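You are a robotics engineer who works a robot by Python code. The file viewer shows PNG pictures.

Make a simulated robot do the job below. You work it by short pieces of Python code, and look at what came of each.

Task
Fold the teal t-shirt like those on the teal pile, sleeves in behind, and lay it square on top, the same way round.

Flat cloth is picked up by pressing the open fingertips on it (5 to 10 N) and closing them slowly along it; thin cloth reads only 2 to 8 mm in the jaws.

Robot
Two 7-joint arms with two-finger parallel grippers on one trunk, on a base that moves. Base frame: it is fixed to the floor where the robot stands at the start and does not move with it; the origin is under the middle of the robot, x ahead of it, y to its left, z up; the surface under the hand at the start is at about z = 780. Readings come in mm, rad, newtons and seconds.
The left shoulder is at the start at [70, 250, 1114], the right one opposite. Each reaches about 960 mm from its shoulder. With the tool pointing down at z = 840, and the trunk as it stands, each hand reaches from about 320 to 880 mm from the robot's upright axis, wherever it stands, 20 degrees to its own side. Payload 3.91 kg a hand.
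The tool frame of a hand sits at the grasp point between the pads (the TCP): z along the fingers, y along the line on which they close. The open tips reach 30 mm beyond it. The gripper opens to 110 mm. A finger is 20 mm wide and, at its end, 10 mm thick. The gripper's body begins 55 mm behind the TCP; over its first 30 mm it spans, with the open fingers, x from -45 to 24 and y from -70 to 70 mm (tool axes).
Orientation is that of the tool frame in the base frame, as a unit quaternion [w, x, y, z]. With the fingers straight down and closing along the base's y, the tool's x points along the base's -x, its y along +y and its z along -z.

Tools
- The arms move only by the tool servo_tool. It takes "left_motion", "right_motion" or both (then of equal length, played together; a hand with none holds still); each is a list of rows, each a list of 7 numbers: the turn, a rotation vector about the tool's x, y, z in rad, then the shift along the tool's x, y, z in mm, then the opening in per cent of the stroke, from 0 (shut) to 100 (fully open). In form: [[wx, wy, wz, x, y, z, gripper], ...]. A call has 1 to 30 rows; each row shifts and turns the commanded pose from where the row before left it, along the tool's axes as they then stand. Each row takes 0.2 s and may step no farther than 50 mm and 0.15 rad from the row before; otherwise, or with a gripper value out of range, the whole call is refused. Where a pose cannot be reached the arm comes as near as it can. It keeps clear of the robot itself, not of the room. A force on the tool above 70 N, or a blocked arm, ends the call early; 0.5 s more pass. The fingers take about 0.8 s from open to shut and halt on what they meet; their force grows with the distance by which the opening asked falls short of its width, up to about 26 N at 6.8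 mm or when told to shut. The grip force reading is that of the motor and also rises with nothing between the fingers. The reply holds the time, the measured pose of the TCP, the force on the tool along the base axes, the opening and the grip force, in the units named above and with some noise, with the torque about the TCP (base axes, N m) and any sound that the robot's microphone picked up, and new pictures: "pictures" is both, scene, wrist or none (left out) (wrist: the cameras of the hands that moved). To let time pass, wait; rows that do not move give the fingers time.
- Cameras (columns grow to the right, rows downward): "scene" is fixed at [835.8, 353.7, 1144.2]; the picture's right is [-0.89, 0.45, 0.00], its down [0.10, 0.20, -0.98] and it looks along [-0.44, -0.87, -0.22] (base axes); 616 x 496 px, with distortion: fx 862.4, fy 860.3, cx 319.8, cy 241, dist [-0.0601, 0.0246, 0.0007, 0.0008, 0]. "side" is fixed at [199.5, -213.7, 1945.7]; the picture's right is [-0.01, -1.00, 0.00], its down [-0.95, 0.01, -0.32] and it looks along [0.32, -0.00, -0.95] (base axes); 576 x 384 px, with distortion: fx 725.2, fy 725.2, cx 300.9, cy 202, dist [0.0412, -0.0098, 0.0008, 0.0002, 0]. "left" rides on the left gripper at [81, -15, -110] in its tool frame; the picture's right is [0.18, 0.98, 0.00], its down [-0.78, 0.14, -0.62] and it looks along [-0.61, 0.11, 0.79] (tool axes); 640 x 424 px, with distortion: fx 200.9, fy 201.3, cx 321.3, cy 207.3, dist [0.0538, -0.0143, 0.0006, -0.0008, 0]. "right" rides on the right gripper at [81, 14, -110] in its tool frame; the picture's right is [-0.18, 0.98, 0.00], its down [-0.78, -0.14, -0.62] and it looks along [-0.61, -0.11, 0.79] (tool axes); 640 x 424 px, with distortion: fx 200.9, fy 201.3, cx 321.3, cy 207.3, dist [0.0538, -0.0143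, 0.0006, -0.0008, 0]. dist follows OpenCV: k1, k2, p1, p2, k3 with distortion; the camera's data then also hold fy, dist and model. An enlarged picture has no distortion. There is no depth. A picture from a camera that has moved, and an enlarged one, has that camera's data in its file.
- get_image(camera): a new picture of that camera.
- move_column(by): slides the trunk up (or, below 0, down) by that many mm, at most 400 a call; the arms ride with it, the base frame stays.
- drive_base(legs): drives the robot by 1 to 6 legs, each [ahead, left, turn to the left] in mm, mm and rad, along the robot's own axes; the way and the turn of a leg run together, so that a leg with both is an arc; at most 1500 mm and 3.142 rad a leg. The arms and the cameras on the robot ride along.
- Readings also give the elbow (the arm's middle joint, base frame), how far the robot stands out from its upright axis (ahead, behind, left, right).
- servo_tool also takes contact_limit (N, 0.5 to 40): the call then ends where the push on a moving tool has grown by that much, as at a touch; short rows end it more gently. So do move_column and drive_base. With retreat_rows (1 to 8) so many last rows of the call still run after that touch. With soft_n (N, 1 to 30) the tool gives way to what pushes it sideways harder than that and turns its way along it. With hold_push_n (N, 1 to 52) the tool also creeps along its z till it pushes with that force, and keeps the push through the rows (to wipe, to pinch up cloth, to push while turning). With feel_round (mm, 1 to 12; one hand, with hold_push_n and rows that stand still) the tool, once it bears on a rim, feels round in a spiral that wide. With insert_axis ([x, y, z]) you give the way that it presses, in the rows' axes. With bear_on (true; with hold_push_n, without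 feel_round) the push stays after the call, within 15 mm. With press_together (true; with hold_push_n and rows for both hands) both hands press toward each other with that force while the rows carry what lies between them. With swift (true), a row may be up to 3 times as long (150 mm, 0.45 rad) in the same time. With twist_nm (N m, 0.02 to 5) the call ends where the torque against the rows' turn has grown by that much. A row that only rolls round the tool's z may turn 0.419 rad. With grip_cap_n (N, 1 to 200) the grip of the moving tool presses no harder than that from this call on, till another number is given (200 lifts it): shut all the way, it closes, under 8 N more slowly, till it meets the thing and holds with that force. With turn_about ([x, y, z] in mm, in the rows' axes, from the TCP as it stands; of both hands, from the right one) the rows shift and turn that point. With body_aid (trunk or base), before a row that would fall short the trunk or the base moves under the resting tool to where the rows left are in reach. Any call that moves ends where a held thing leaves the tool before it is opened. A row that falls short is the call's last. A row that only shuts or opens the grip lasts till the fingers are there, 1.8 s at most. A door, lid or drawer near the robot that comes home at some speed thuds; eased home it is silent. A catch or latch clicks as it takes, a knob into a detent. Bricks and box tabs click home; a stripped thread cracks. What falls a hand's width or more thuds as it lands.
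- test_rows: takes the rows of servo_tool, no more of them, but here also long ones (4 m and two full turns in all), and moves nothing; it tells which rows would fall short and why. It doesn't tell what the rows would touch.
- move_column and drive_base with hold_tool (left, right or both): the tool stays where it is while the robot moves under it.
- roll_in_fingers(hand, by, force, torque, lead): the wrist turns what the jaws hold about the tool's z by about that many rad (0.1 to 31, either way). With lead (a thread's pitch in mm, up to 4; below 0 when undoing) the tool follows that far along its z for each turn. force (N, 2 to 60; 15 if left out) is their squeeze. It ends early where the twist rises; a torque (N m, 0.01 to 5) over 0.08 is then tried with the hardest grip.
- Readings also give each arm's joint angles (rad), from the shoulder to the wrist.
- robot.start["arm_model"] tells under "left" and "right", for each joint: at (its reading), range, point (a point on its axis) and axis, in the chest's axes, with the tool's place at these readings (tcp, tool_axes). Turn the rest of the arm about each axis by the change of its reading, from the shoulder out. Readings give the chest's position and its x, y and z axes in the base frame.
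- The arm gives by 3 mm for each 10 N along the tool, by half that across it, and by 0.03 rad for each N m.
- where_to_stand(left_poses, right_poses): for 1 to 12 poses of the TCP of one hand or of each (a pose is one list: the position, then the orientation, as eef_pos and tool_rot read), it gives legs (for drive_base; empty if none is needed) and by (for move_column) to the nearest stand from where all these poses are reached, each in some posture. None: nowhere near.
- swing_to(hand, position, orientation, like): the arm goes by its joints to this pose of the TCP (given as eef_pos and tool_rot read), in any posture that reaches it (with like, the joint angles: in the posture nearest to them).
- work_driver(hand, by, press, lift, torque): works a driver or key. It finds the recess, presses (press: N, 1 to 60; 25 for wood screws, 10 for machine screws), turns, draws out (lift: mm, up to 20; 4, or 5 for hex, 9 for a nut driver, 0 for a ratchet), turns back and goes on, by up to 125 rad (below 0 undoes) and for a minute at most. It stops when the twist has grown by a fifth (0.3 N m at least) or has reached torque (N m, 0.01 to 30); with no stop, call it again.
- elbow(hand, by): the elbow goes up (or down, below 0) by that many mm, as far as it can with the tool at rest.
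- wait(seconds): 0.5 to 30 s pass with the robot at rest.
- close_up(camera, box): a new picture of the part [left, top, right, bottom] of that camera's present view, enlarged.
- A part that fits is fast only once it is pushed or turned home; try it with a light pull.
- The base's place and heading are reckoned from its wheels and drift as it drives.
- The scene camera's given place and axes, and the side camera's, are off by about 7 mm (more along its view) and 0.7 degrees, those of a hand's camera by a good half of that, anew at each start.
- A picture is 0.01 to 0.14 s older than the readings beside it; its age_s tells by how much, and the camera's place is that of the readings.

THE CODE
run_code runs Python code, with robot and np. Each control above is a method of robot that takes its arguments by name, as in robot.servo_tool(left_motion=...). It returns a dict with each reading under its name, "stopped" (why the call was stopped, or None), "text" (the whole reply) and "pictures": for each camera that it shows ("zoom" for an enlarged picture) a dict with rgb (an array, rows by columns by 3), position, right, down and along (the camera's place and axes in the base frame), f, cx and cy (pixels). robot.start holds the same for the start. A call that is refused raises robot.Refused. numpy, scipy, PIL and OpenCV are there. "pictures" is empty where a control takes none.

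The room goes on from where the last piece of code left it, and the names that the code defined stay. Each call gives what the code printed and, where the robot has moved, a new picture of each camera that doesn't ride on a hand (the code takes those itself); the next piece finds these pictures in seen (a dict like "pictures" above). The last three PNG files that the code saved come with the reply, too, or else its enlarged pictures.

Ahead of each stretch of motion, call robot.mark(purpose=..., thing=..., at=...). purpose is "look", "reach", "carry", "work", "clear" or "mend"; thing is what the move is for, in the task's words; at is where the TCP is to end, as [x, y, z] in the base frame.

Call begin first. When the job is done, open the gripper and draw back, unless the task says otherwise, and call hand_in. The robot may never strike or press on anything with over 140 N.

Request:
begin()

```text
The code runs in /workdir/runs/start0.
clock: 0.0
left_eef_pos: [575.0, -27.3, 1083.6]
left_tool_rot: [0.0, 0.001, 1.0, 0.002]
left_contact_force: [0.0, 0.0, 0.0]
left_moment: [0.0, 0.0, 0.0]
left_width: 109.9
left_grasp_force: 0.0
left_joint angles: [1.829, 0.225, -1.496, 1.487, -1.333, 1.723, -1.854]
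left_elbow: [451.0, 319.8, 1216.1]
right_eef_pos: [401.6, -414.4, 1079.7]
right_tool_rot: [0.001, -0.003, 1.0, -0.002]
right_contact_force: [0.0, 0.0, 0.0]
right_moment: [0.0, 0.0, 0.0]
right_width: 109.9
right_grasp_force: 0.1
right_joint angles: [2.642, 1.4, -2.246, 2.164, -1.227, 1.801, -2.405]
right_elbow: [121.1, -642.0, 1180.8]
trunk travel left (down, up): [-549.0, 391.0]
robot x, y, heading: [-1.4, -1.0, 0.002]
stands out: [620.0, 290.0, 390.0, 720.0]
chest position: [3.8, -1.8, 1113.3]
chest axes: [[1.0, 0.0, -0.0034], [0.0, 1.0, 0.0017], [0.0034, -0.0017, 1.0]]
at 0 s; pictures: scene, side
```

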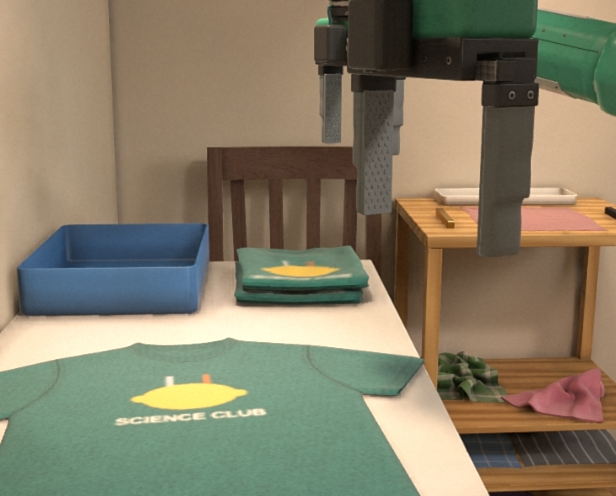

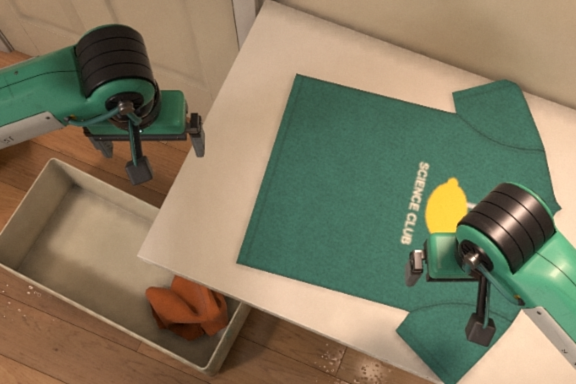

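```python
from PIL import Image
print(robot.start.keys())
for k,v in robot.start['pictures'].items():
    print(k,{a:(b if a!='rgb' else b.shape) for a,b in v.items()})
print(robot.start['arm_model'])
P={}
for c in ['left','right']:
    r=robot.get_image(camera=c)
    P[c]=r['pictures'][c]
    print({a:(b if a!='rgb' else b.shape) for a,b in P[c].items()})
    Image.fromarray(P[c]['rgb']).resize((1280,848),Image.LANCZOS).save(c+'.png')
```

```text
dict_keys(['stopped', 'text', 'clock', 'left_eef_pos', 'left_tool_rot', 'left_contact_force', 'left_moment', 'left_width', 'left_grasp_force', 'left_joint angles', 'left_elbow', 'right_eef_pos', 'right_tool_rot', 'right_contact_force', 'right_moment', 'right_width', 'right_grasp_force', 'right_joint angles', 'right_elbow', 'trunk travel left (down, up)', 'robot x, y, heading', 'stands out', 'chest position', 'chest axes', 'pictures', 'arm_model'])
scene {'position': array([ 835.8,  353.7, 1144.2]), 'right': array([-0.8925,  0.4511,  0.    ]), 'down': array([ 0.1001,  0.198 , -0.9751]), 'along': array([-0.4399, -0.8702, -0.2219]), 'f': 862.4, 'cx': 319.8, 'cy': 241.0, 'fy': 860.3, 'dist': array([-0.0601,  0.0246,  0.0007,  0.0008,  0.    ]), 'model': 'radial', 'age_s': 0.112, 'rgb': (496, 616, 3)}
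right {'position': array([ 320.5, -399.3, 1190.5]), 'right': array([ 0.1702,  0.9854, -0.0017]), 'down': array([ 0.7758, -0.1329,  0.6167]), 'along': array([ 0.6075, -0.1062, -0.7872]), 'f': 200.9, 'cx': 321.3, 'cy': 207.3, 'fy': 201.3, 'dist': array([ 0.0538, -0.0143,  0.0006, -0.0008,  0.    ]), 'model': 'radial', 'age_s': 0.107, 'rgb': (424, 640, 3)}
left {'position': array([ 494.4,  -41.4, 1193.6]), 'right': array([-0.1778,  0.9841,  0.0041]), 'down': array([0.7759, 0.1376, 0.6157]), 'along': array([ 0.6053,  0.1126, -0.788 ]), 'f': 200.9, 'cx': 321.3, 'cy': 207.3, 'fy': 201.3, 'dist': array([ 0.0538, -0.0143,  0.0006, -0.0008,  0.    ]), 'model': 'radial', 'age_s': 0.128, 'rgb': (424, 640, 3)}
side {'position': array([ 199.5, -213.7, 1945.7]), 'right': array([-0.0125, -0.9999,  0.    ]), 'down': array([-0.9479,  0.0119, -0.3185]), 'along': array([ 0.3185, -0.004 , -0.9479]), 'f': 725.2, 'cx': 300.9, 'cy': 202.0, 'fy': 725.2, 'dist': array([ 0.0412, -0.0098,  0.0008,  0.0002,  0.    ]), 'model': 'radial', 'age_s': 0.138, 'rgb': (384, 576, 3)}
{'left': {'at': [1.82841, 0.2248, -1.49487, 1.48667, -1.33273, 1.72212, -1.85319], 'range': [[-1.15192, 2.96706], [-0.40143, 2.56563], [-2.56563, 2.56563], [0.03491, 2.51327], [-2.86234, 2.86234], [-2.00713, 2.00713], [-3.00197, 3.00197]], 'point': [[66.2, 176.3, 0.3], [66.2, 251.9, 0.1], [179.3, 278.7, 30.3], [446.9, 321.7, 103.3], [497.7, 215.4, 126.1], [566.5, -23.5, 164.6], [566.9, -23.5, 109.6]], 'axis': [[0.0, -1.0, 0.0017], [-0.2581, 0.0016, 0.9661], [-0.9418, -0.2233, -0.2512], [0.2736, -0.0755, -0.9589], [-0.2736, 0.9496, -0.1528], [0.9606, 0.2778, 0.0063], [-0.0067, 0.0002, 1.0]], 'slides': [False, False, False, False, False, False, False], 'tcp': [567.8, -23.6, -25.4], 'tool_axes': [[-1.0, 0.0009, -0.0067], [0.0009, 1.0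, -0.0002], [0.0067, -0.0002, -1.0]]}, 'right': {'at': [2.64313, 1.39958, -2.24606, 2.16334, -1.22732, 1.80083, -2.40506], 'range': [[-1.15192, 2.96706], [-0.40143, 2.56563], [-2.56563, 2.56563], [0.03491, 2.51327], [-2.86234, 2.86234], [-2.00713, 2.00713], [-3.00197, 3.00197]], 'point': [[66.2, -172.5, 0.8], [66.2, -248.1, 1.0], [76.0, -366.4, 19.2], [116.9, -639.5, 69.2], [213.1, -576.1, 103.2], [392.8, -409.8, 161.1], [393.2, -410.1, 106.1]], 'axis': [[0.0, -1.0, 0.0017], [0.8799, -0.0008, -0.4751], [0.081, -0.9851, 0.1516], [-0.3941, 0.1081, 0.9127], [0.7142, 0.661, 0.2301], [-0.6774, 0.7356, -0.0106], [0.0087, -0.0063, -0.9999]], 'slides': [False, False, False, False, False, False, False], 'tcp': [394.4, -411.0, -28.9], 'tool_axes': [[-0.9999, -0.0078, -0.0087], [-0.0077, 0.9999, -0.0064], [0.0087, -0.0063, -0.9999]]}}
{'position': array([ 494.4,  -41.4, 1193.6]), 'right': array([-0.1778,  0.9841,  0.0041]), 'down': array([0.7759, 0.1376, 0.6157]), 'along': array([ 0.6053,  0.1126, -0.788 ]), 'f': 200.9, 'cx': 321.3, 'cy': 207.3, 'fy': 201.3, 'dist': array([ 0.0538, -0.0143,  0.0006, -0.0008,  0.    ]), 'model': 'radial', 'age_s': 0.128, 'rgb': (424, 640, 3)}
{'position': array([ 320.5, -399.3, 1190.5]), 'right': array([ 0.1702,  0.9854, -0.0017]), 'down': array([ 0.7758, -0.1329,  0.6167]), 'along': array([ 0.6075, -0.1062, -0.7872]), 'f': 200.9, 'cx': 321.3, 'cy': 207.3, 'fy': 201.3, 'dist': array([ 0.0538, -0.0143,  0.0006, -0.0008,  0.    ]), 'model': 'radial', 'age_s': 0.107, 'rgb': (424, 640, 3)}
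at 0 s; pictures: left.png, right.png
```

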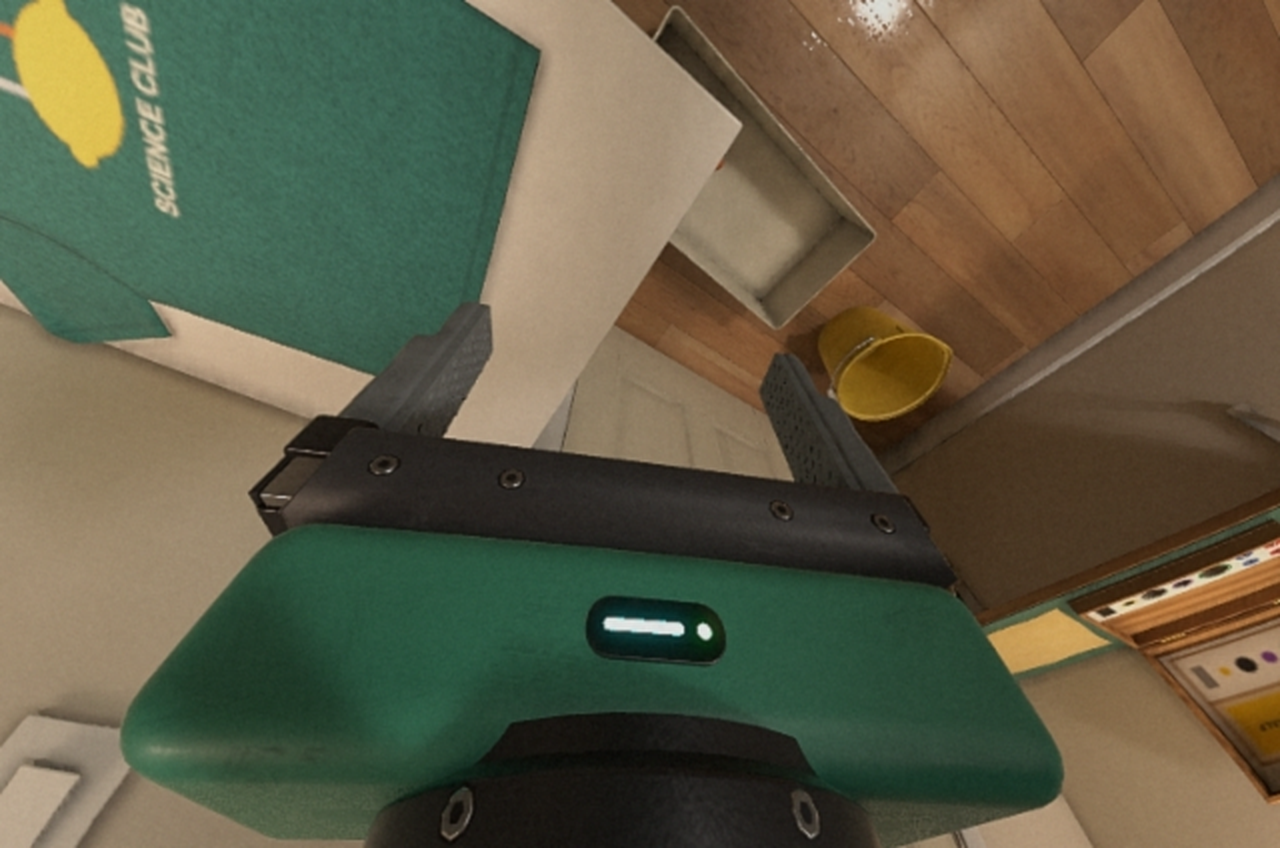

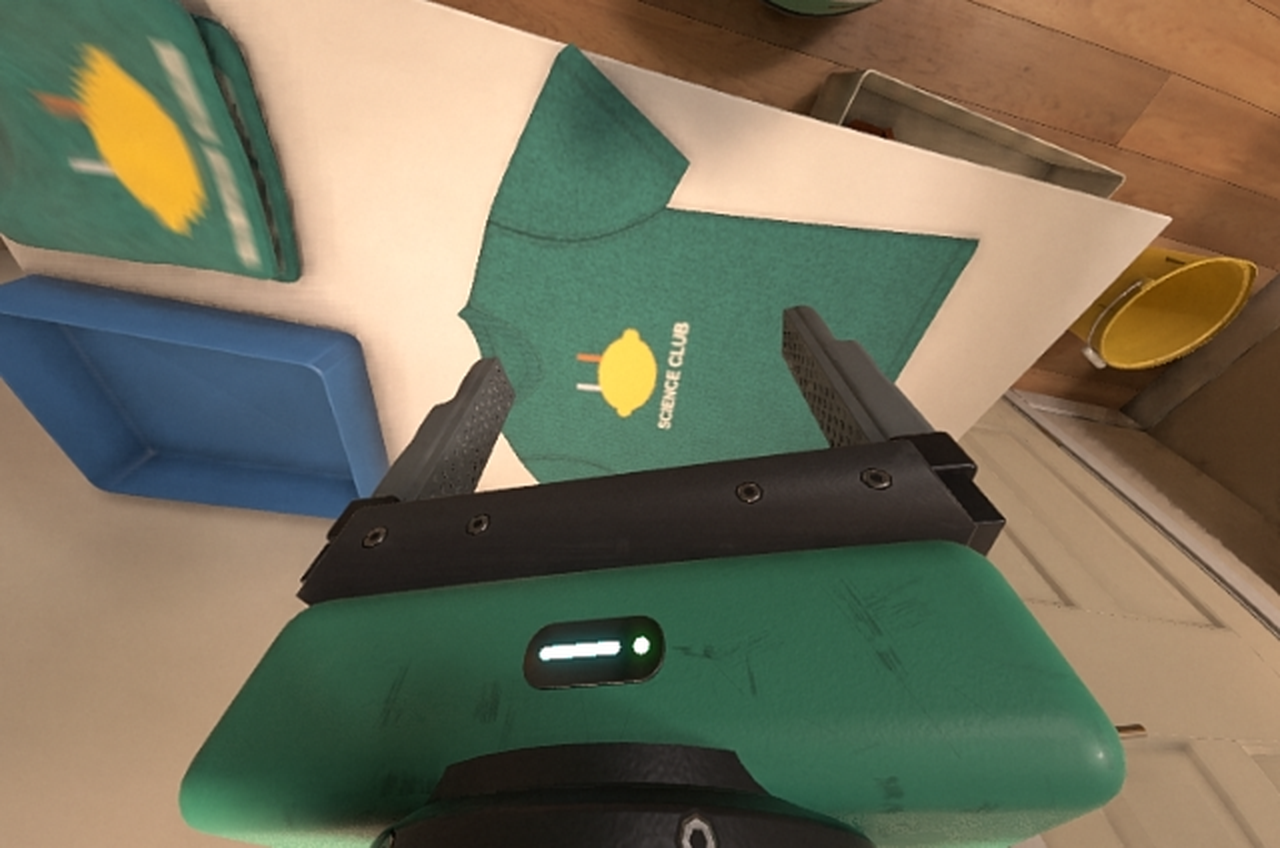

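```python
import cv2
from PIL import ImageDraw
from scipy.spatial.transform import Rotation as Rot
def camR(c): return np.array([c['right'],c['down'],c['along']],float)
def Kd(c):
    K=np.array([[c['f'],0,c['cx']],[0,c.get('fy',c['f']),c['cy']],[0,0,1.]])
    d=np.array(c.get('dist',np.zeros(5)),float) if c.get('dist',None) is not None else np.zeros(5)
    return K,d
def proj(c,X):
    X=np.asarray(X,float); sh=X.shape[:-1]
    Y=(X.reshape(-1,3)-c['position'])@camR(c).T
    K,d=Kd(c)
    z=np.where(Y[:,2]>1,Y[:,2],np.nan)
    x=Y[:,0]/z;y=Y[:,1]/z;r2=x*x+y*y
    k=1+d[0]*r2+d[1]*r2**2+d[4]*r2**3
    xd=x*k+2*d[2]*x*y+d[3]*(r2+2*x*x); yd=y*k+d[2]*(r2+2*y*y)+2*d[3]*x*y
    u=K[0,0]*xd+K[0,2]; v=K[1,1]*yd+K[1,2]
    u=np.where(r2<4.3,u,np.nan)
    return np.stack([u,v],-1).reshape(sh+(2,))
def ray(c,u,v):
    K,d=Kd(c)
    p=cv2.undistortPointsIter(np.array([[[u,v]]],float),K,d,None,None,(3,100,1e-9))[0,0]
    r=camR(c).T@np.array([p[0],p[1],1]); return r/np.linalg.norm(r)
def hit(c,u,v,z=780):
    r=ray(c,u,v); return c['position']+r*(z-c['position'][2])/r[2]
def tri(obs):
    A=np.zeros((3,3));b=np.zeros(3)
    for c,u,v in obs:
        r=ray(c,u,v);M=np.eye(3)-np.outer(r,r);A+=M;b+=M@c['position']
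    X=np.linalg.solve(A,b)
    return X,[np.linalg.norm(np.cross(X-c['position'],ray(c,u,v))) for c,u,v in obs]
def ortho(c,z=780,xr=(0,1000),yr=(-1250,150),s=1.0,grid=100):
    xs=np.arange(xr[1],xr[0],-1/s); ys=np.arange(yr[1],yr[0],-1/s)
    X,Y=np.meshgrid(xs,ys,indexing='ij')
    uv=np.nan_to_num(proj(c,np.stack([X,Y,np.full_like(X,z)],-1)),nan=-99).astype(np.float32)
    im=cv2.remap(c['rgb'],uv[...,0],uv[...,1],cv2.INTER_CUBIC)
    im=Image.fromarray(im);d=ImageDraw.Draw(im)
    if grid:
        for x in range(int(np.ceil(xr[0]/grid))*grid,xr[1]+1,grid):
            r=(xr[1]-x)*s; d.line([0,r,im.width,r],fill=(255,255,255),width=1); d.text((2,r+1),str(x),fill=(255,0,0))
        for y in range(int(np.ceil(yr[0]/grid))*grid,yr[1]+1,grid):
            q=(yr[1]-y)*s; d.line([q,0,q,im.height],fill=(255,255,255),width=1); d.text((q+2,2),str(y),fill=(255,0,0))
    return im
S0=robot.start['pictures']
ortho(S0['side']).save('o1.png'); ortho(P['right']).save('o2.png'); ortho(S0['scene']).save('o3.png')
```

```text
at 0 s; pictures: o1.png, o2.png, o3.png
```

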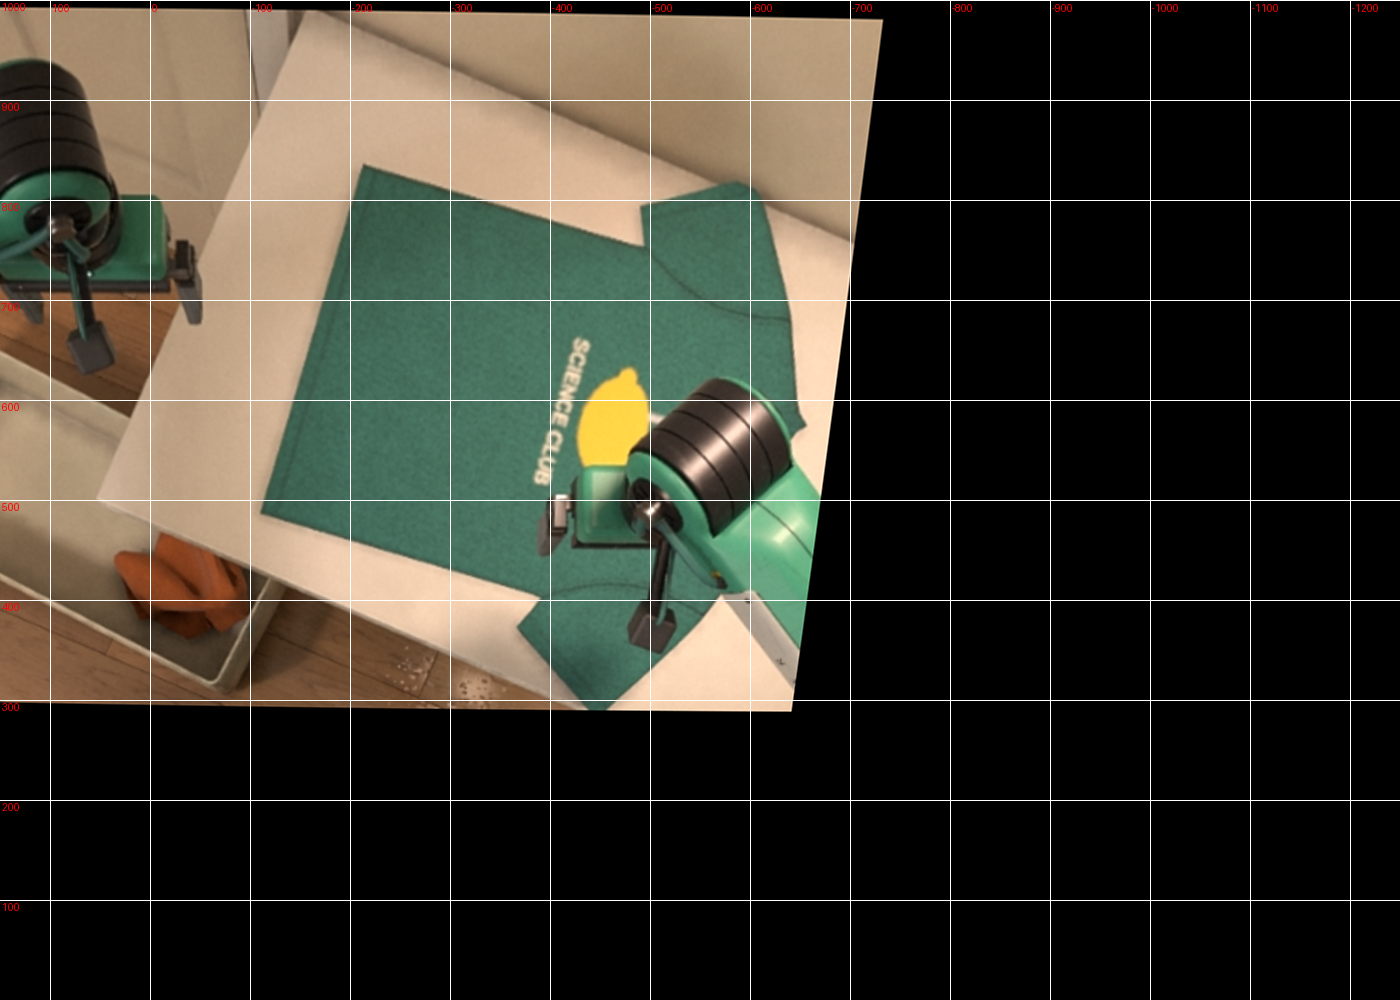

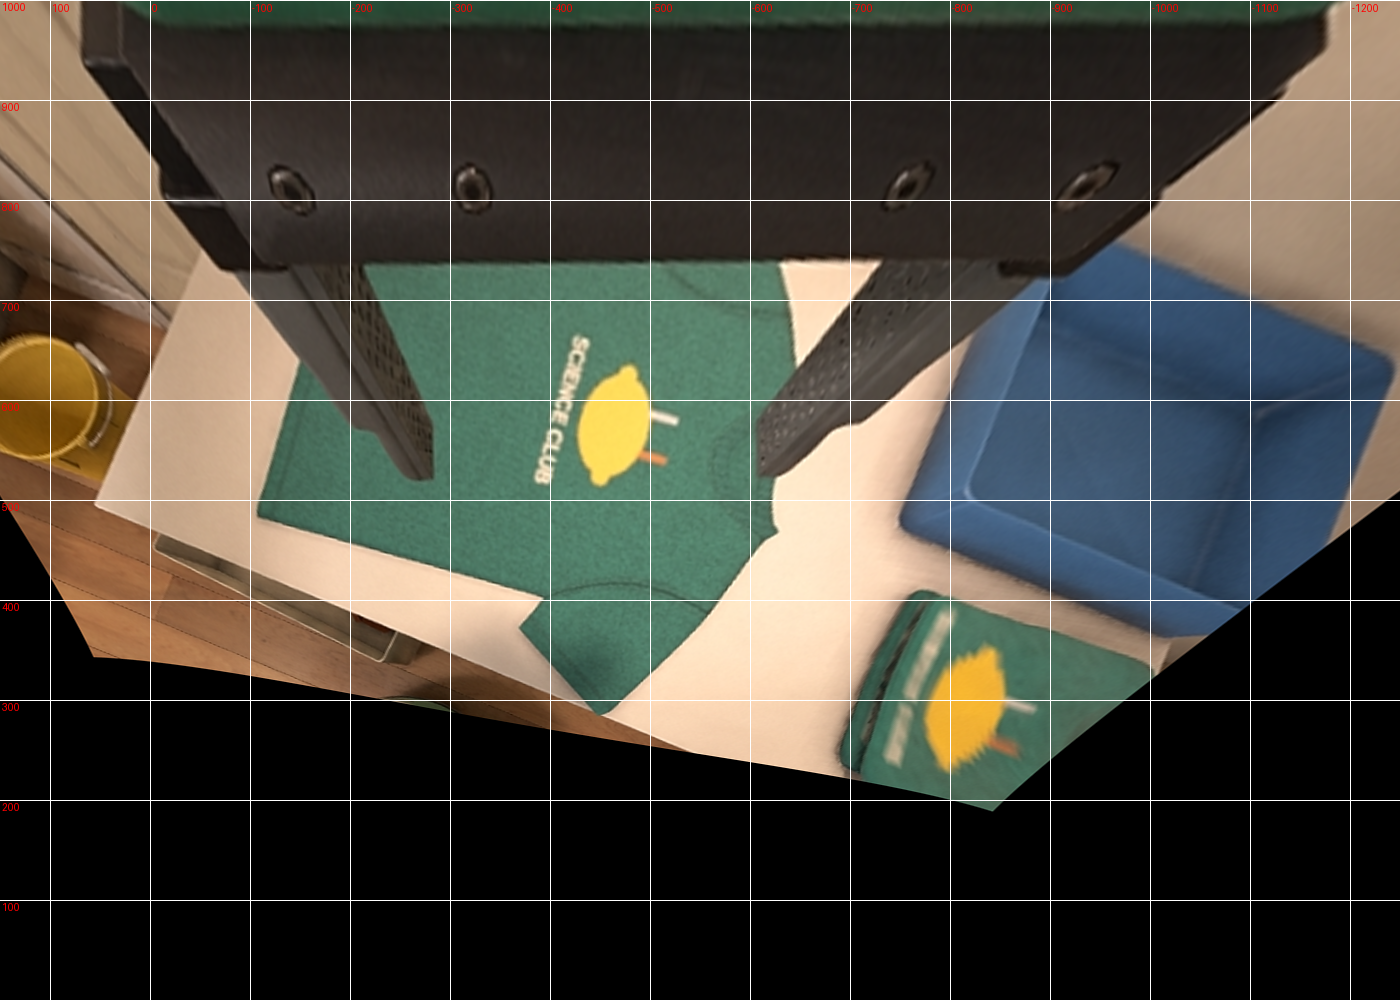

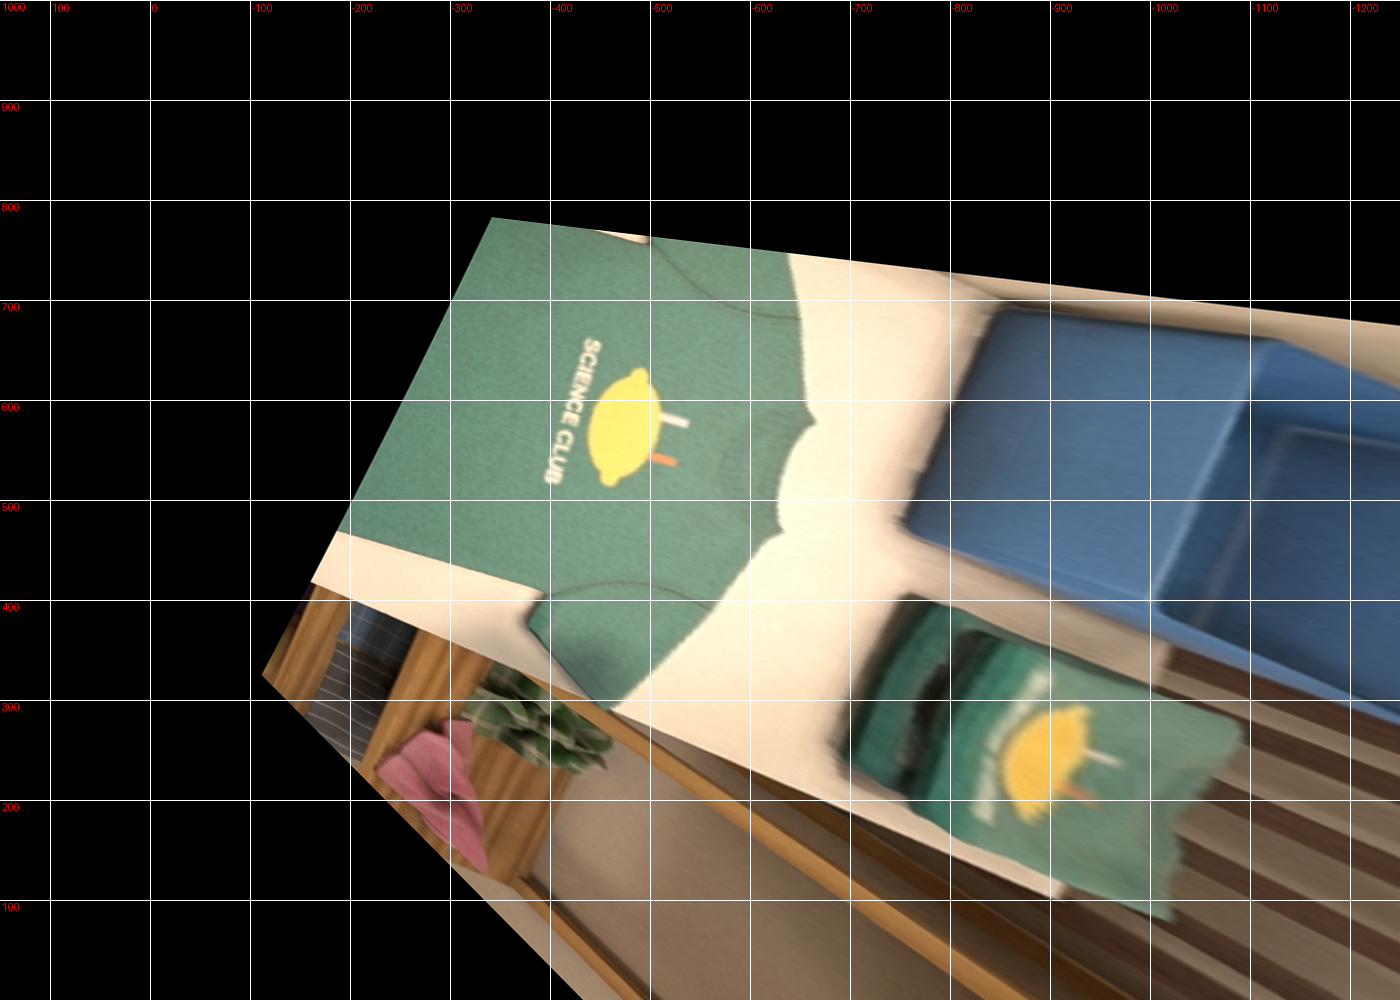

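```python
Z={}
for n,(c,b) in dict(pile=('scene',[220,225,385,325]),pileR=('right',[0,0,180,150]),slv=('side',[430,60,576,180])).items():
    r=robot.close_up(camera=c,box=b); Z[n]=r['pictures']['zoom']
    print({a:(b if a!='rgb' else b.shape) for a,b in Z[n].items()})
    im=Image.fromarray(Z[n]['rgb']); im.resize((im.width*2,im.height*2),Image.LANCZOS).save(n+'.png')
```

```text
{'position': array([ 835.8,  353.7, 1144.2]), 'right': array([-0.8925,  0.4511,  0.    ]), 'down': array([ 0.1001,  0.198 , -0.9751]), 'along': array([-0.4399, -0.8702, -0.2219]), 'f': 3215.1, 'cx': 372.5, 'cy': 122.9, 'age_s': 0.112, 'rgb': (500, 616, 3)}
{'position': array([ 320.5, -399.3, 1190.5]), 'right': array([ 0.1702,  0.9854, -0.0017]), 'down': array([ 0.7758, -0.1329,  0.6167]), 'along': array([ 0.6075, -0.1062, -0.7872]), 'f': 566.9, 'cx': 922.1, 'cy': 576.8, 'age_s': 0.107, 'rgb': (422, 640, 3)}
{'position': array([ 199.5, -213.7, 1945.7]), 'right': array([-0.0125, -0.9999,  0.    ]), 'down': array([-0.9479,  0.0119, -0.3185]), 'along': array([ 0.3185, -0.004 , -0.9479]), 'f': 2327.4, 'cx': -357.5, 'cy': 454.5, 'age_s': 0.138, 'rgb': (384, 576, 3)}
at 0 s; pictures: pile.png, pileR.png, slv.png
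```

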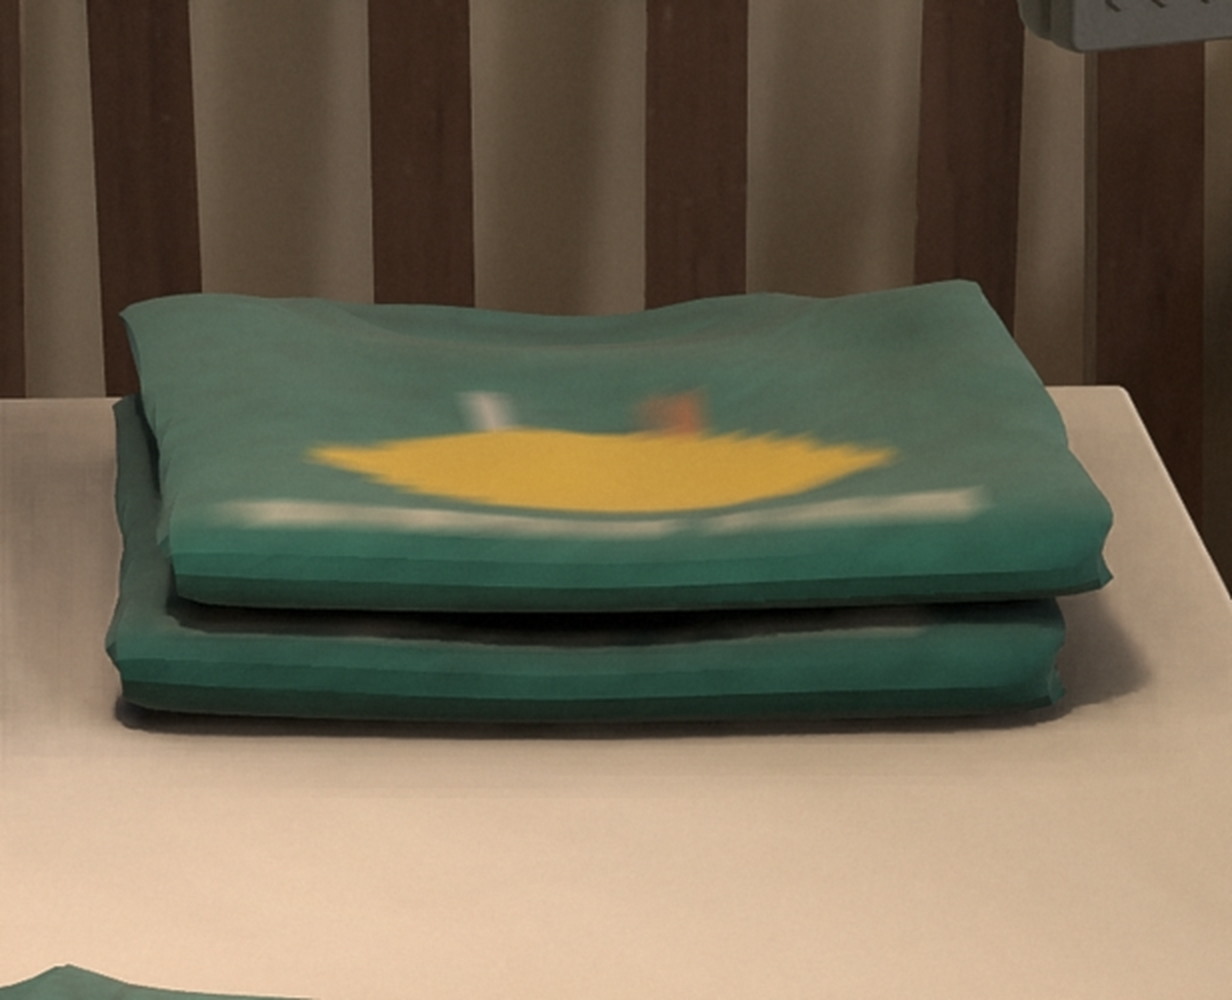

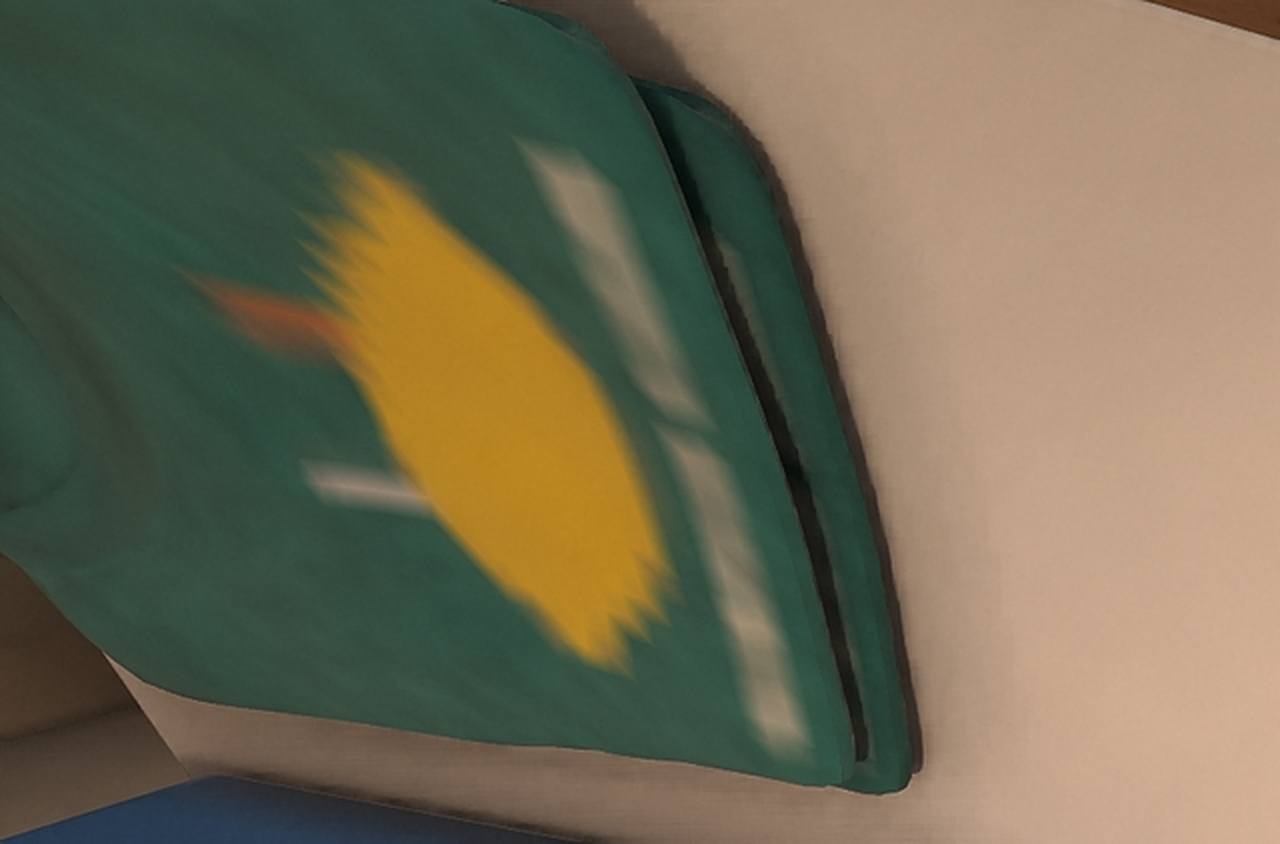

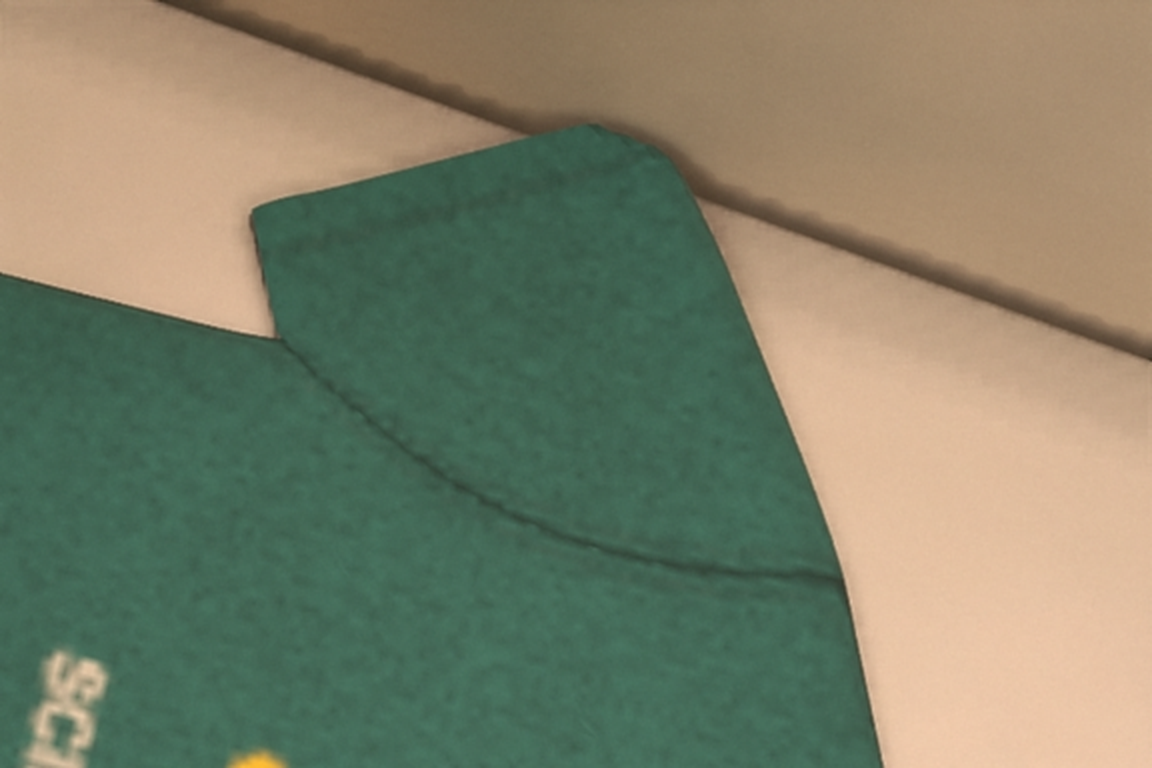

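```python
for n,(c,b) in dict(neck=('scene',[120,315,250,395]),slv2=('scene',[310,325,440,415]),hem=('left',[190,0,300,120])).items():
    r=robot.close_up(camera=c,box=b); Z[n]=r['pictures']['zoom']
    im=Image.fromarray(Z[n]['rgb']); im.resize((im.width*2,im.height*2),Image.LANCZOS).save(n+'.png')
# triangulate pile features
a,b=Z['pile'],Z['pileR']
for n,p,q in [('white tip',(480,396),(305,470)),('orange tip',(680,396),(195,280)),('text gap',(690,527),(680,425)),('text L',(225,512),(790,755)),('text R',(985,497),(545,145)),('lemon L',(305,455),(615,670)),('lemon R',(895,455),(335,155)),('corner',(172,550),(848,775))]:
    print(n,tri([(a,p[0]/2,p[1]/2),(b,q[0]/2,q[1]/2)]))
```

```text
white tip (array([ 291.04329435, -846.73102039,  811.59391433]), [np.float64(0.6540680070885385), np.float64(0.6540680070884236)])
orange tip (array([ 249.26271045, -835.1072475 ,  809.33114681]), [np.float64(1.0461791645352287), np.float64(1.0461791645352954)])
text gap (array([ 299.7584492 , -729.64099568,  812.82338629]), [np.float64(0.387121584149318), np.float64(0.38712158414943887)])
text L (array([ 385.49059924, -760.07129747,  819.39445515]), [np.float64(0.44329474689105647), np.float64(0.443294746890954)])
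text R (array([ 242.92040397, -713.50932535,  815.83705786]), [np.float64(0.553931895815205), np.float64(0.5539318958151046)])
lemon L (array([ 353.14716367, -796.12161534,  818.26837186]), [np.float64(0.058951661266199454), np.float64(0.058951661266198434)])
lemon R (array([ 233.4129718 , -771.23841934,  810.15364327]), [np.float64(0.7032976996250772), np.float64(0.7032976996253669)])
corner (array([ 397.41311391, -753.3160082 ,  813.75924415]), [np.float64(1.6531430908145), np.float64(1.6531430908144367)])
at 0 s; pictures: neck.png, slv2.png, hem.png
```

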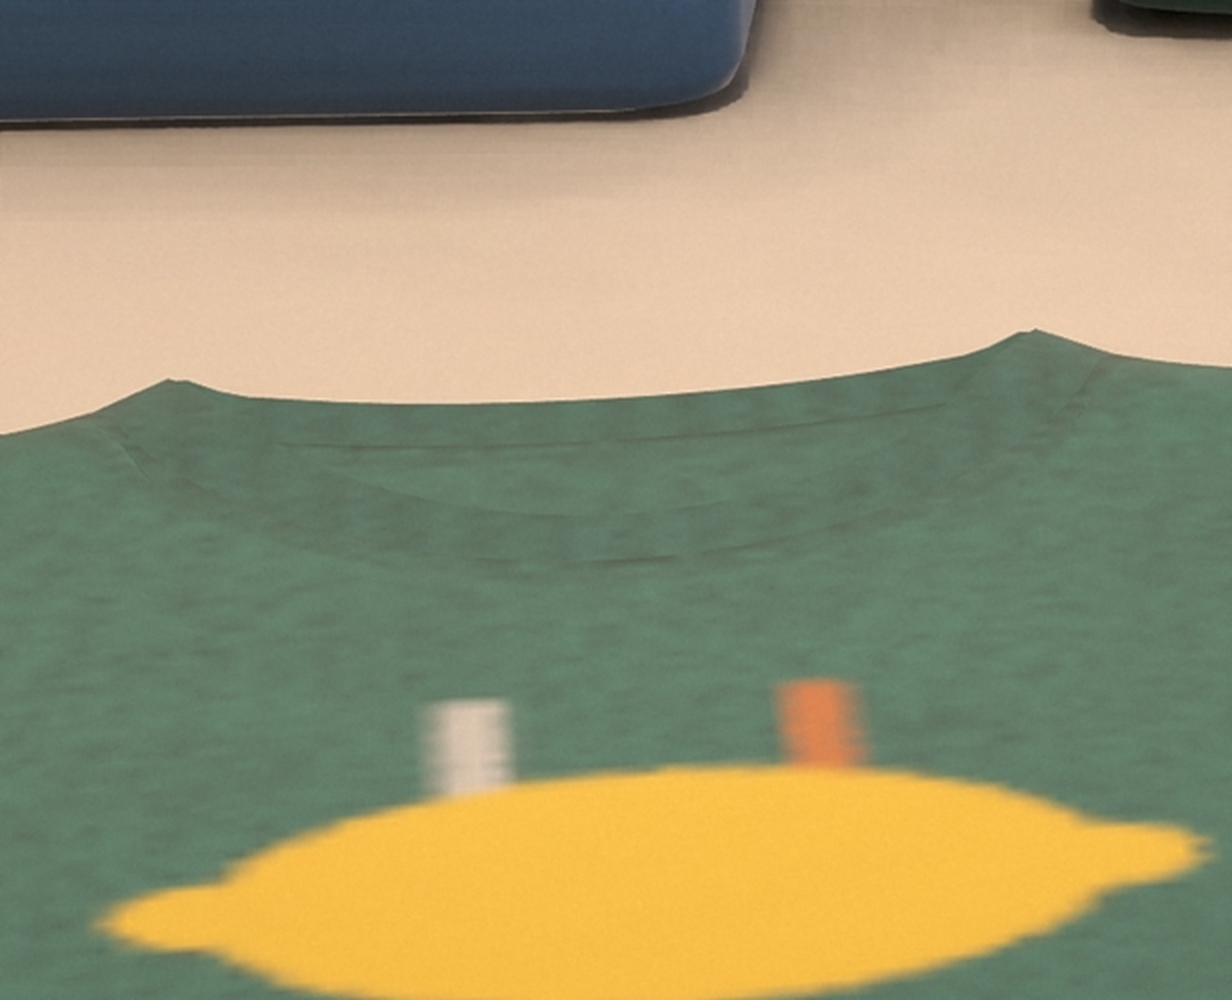

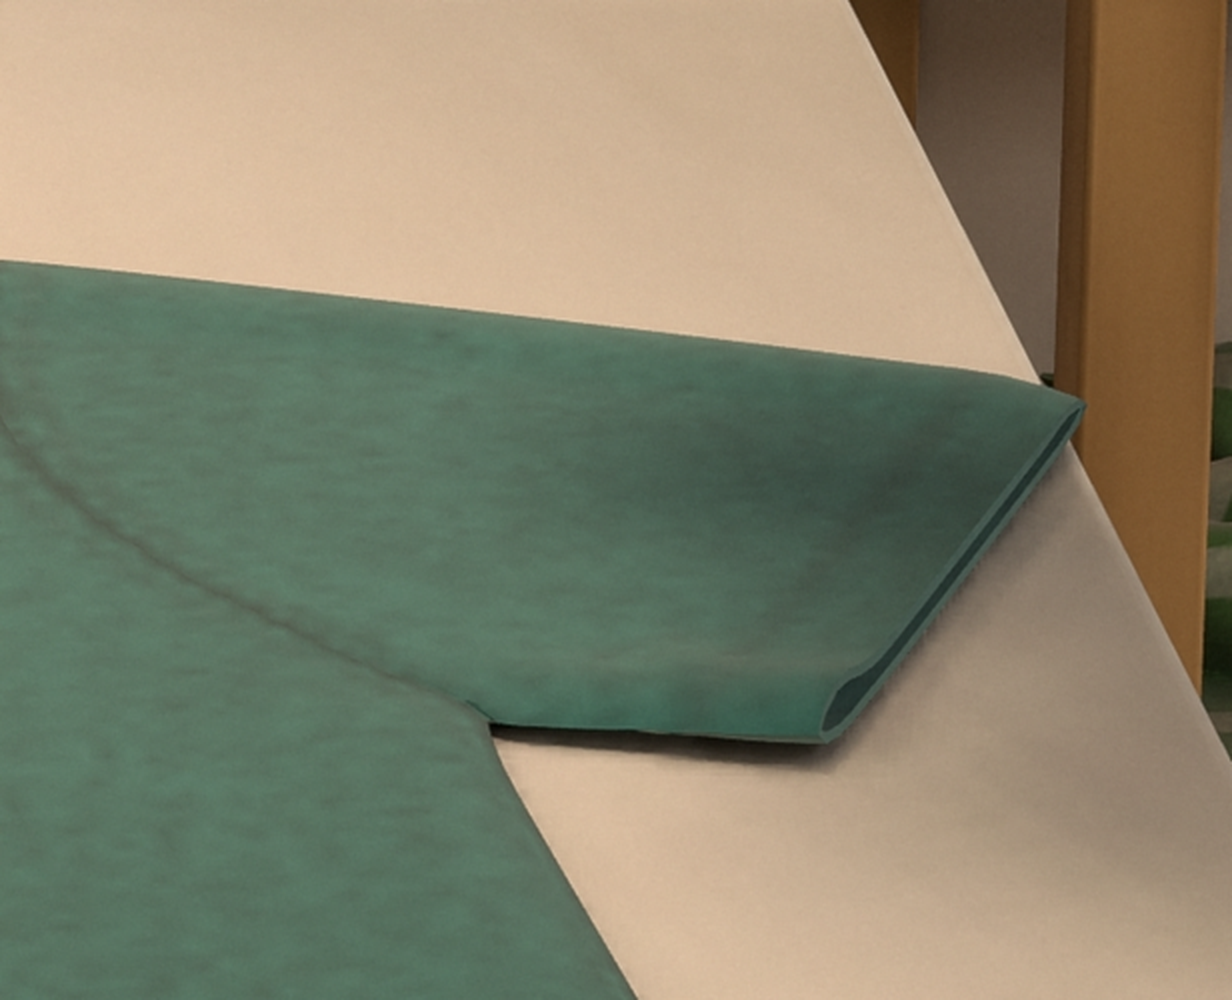

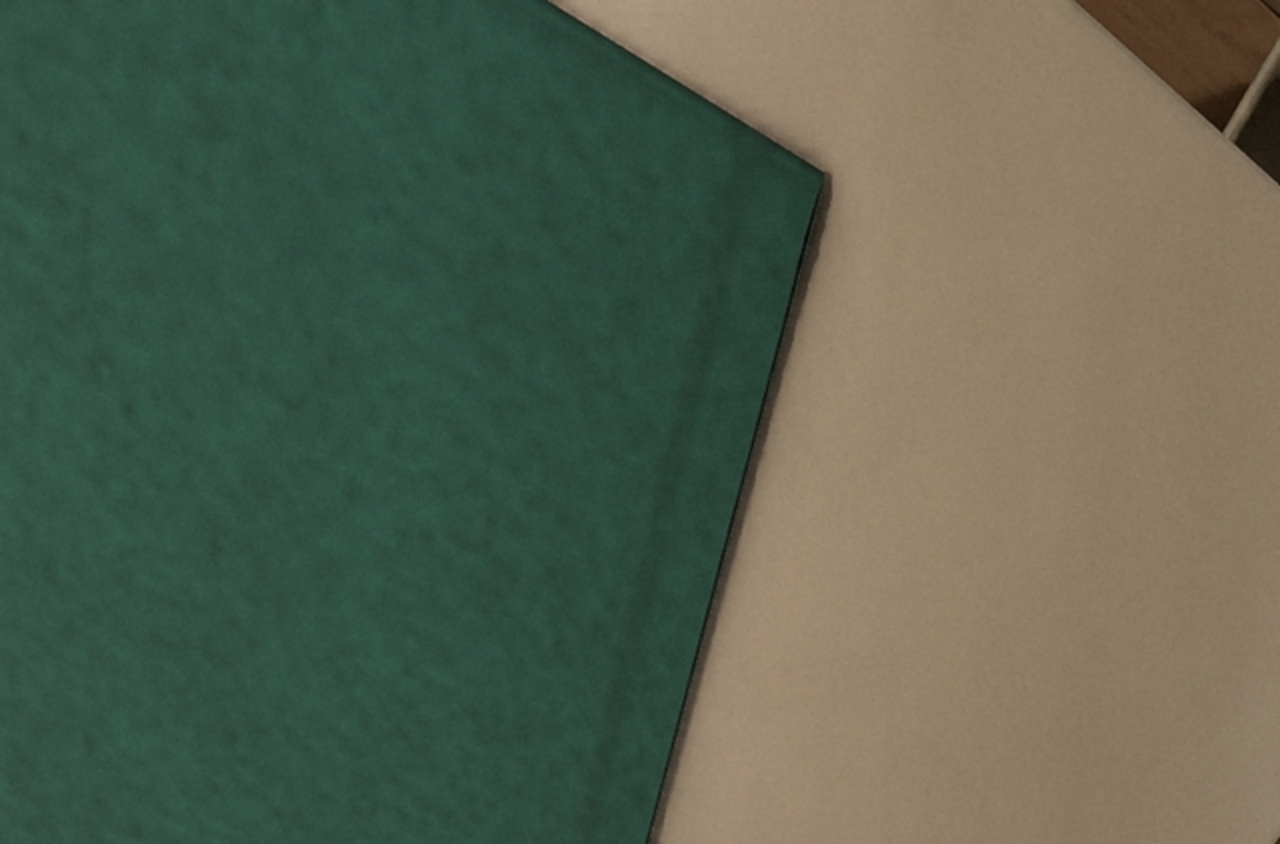

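```python
def frame(o,ang):
    # a: along (hem->collar), b: away from robot ; ang = heading of b in base
    bb=np.array([np.cos(ang),np.sin(ang),0]); aa=np.array([np.sin(ang),-np.cos(ang),0])
    return np.array([o[0],o[1],0.]),aa,bb
def W(F,a,b,z): return F[0]+F[1]*a+F[2]*b+np.array([0,0,z])
def L(F,p): p=np.asarray(p,float); d=p-F[0]; return np.array([d@F[1],d@F[2],p[2]])
def orthoF(c,F,z=780,ar=(-100,600),br=(-350,350),s=1.5,grid=50):
    As=np.arange(ar[0],ar[1],1/s); Bs=np.arange(br[1],br[0],-1/s)
    B,A=np.meshgrid(Bs,As,indexing='ij')
    X=F[0]+A[...,None]*F[1]+B[...,None]*F[2]+np.array([0,0,z])
    uv=np.nan_to_num(proj(c,X),nan=-99).astype(np.float32)
    im=Image.fromarray(cv2.remap(c['rgb'],uv[...,0],uv[...,1],cv2.INTER_CUBIC)).convert('RGBA')
    ov=Image.new('RGBA',im.size,(0,0,0,0));d=ImageDraw.Draw(ov)
    if grid:
        for b in range(int(np.ceil(br[0]/grid))*grid,br[1]+1,grid):
            r=(br[1]-b)*s; d.line([0,r,im.width,r],fill=(255,255,255,90)); d.text((2,r+1),str(b),fill=(255,0,0,255))
        for a in range(int(np.ceil(ar[0]/grid))*grid,ar[1]+1,grid):
            q=(a-ar[0])*s; d.line([q,0,q,im.height],fill=(255,255,255,90)); d.text((q+2,2),str(a),fill=(255,0,0,255))
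    return Image.alpha_composite(im,ov).convert('RGB')
def hcat(ims):
    w=sum(i.width for i in ims);h=max(i.height for i in ims);o=Image.new('RGB',(w,h));x=0
    for i in ims:o.paste(i,(x,0));x+=i.width
    return o
def vcat(ims):
    w=max(i.width for i in ims);h=sum(i.height for i in ims);o=Image.new('RGB',(w,h));y=0
    for i in ims:o.paste(i,(0,y));y+=i.height
    return o
FS=frame((661.5,-161),np.radians(-16.2))
FT=frame((500,52),np.radians(-22.6))
orthoF(S0['side'],FS,782).save('o1.png')
hcat([orthoF(P['right'],FS,782,s=1.2),orthoF(P['left'],FS,782,s=1.2)]).save('o2.png')
hcat([orthoF(Z['pile'],FT,814,(720,1080),(-20,300),2.2),orthoF(P['right'],FT,814,(720,1080),(-20,300),2.2)]).save('o3.png')
```

```text
at 0 s; pictures: o1.png, o2.png, o3.png
```

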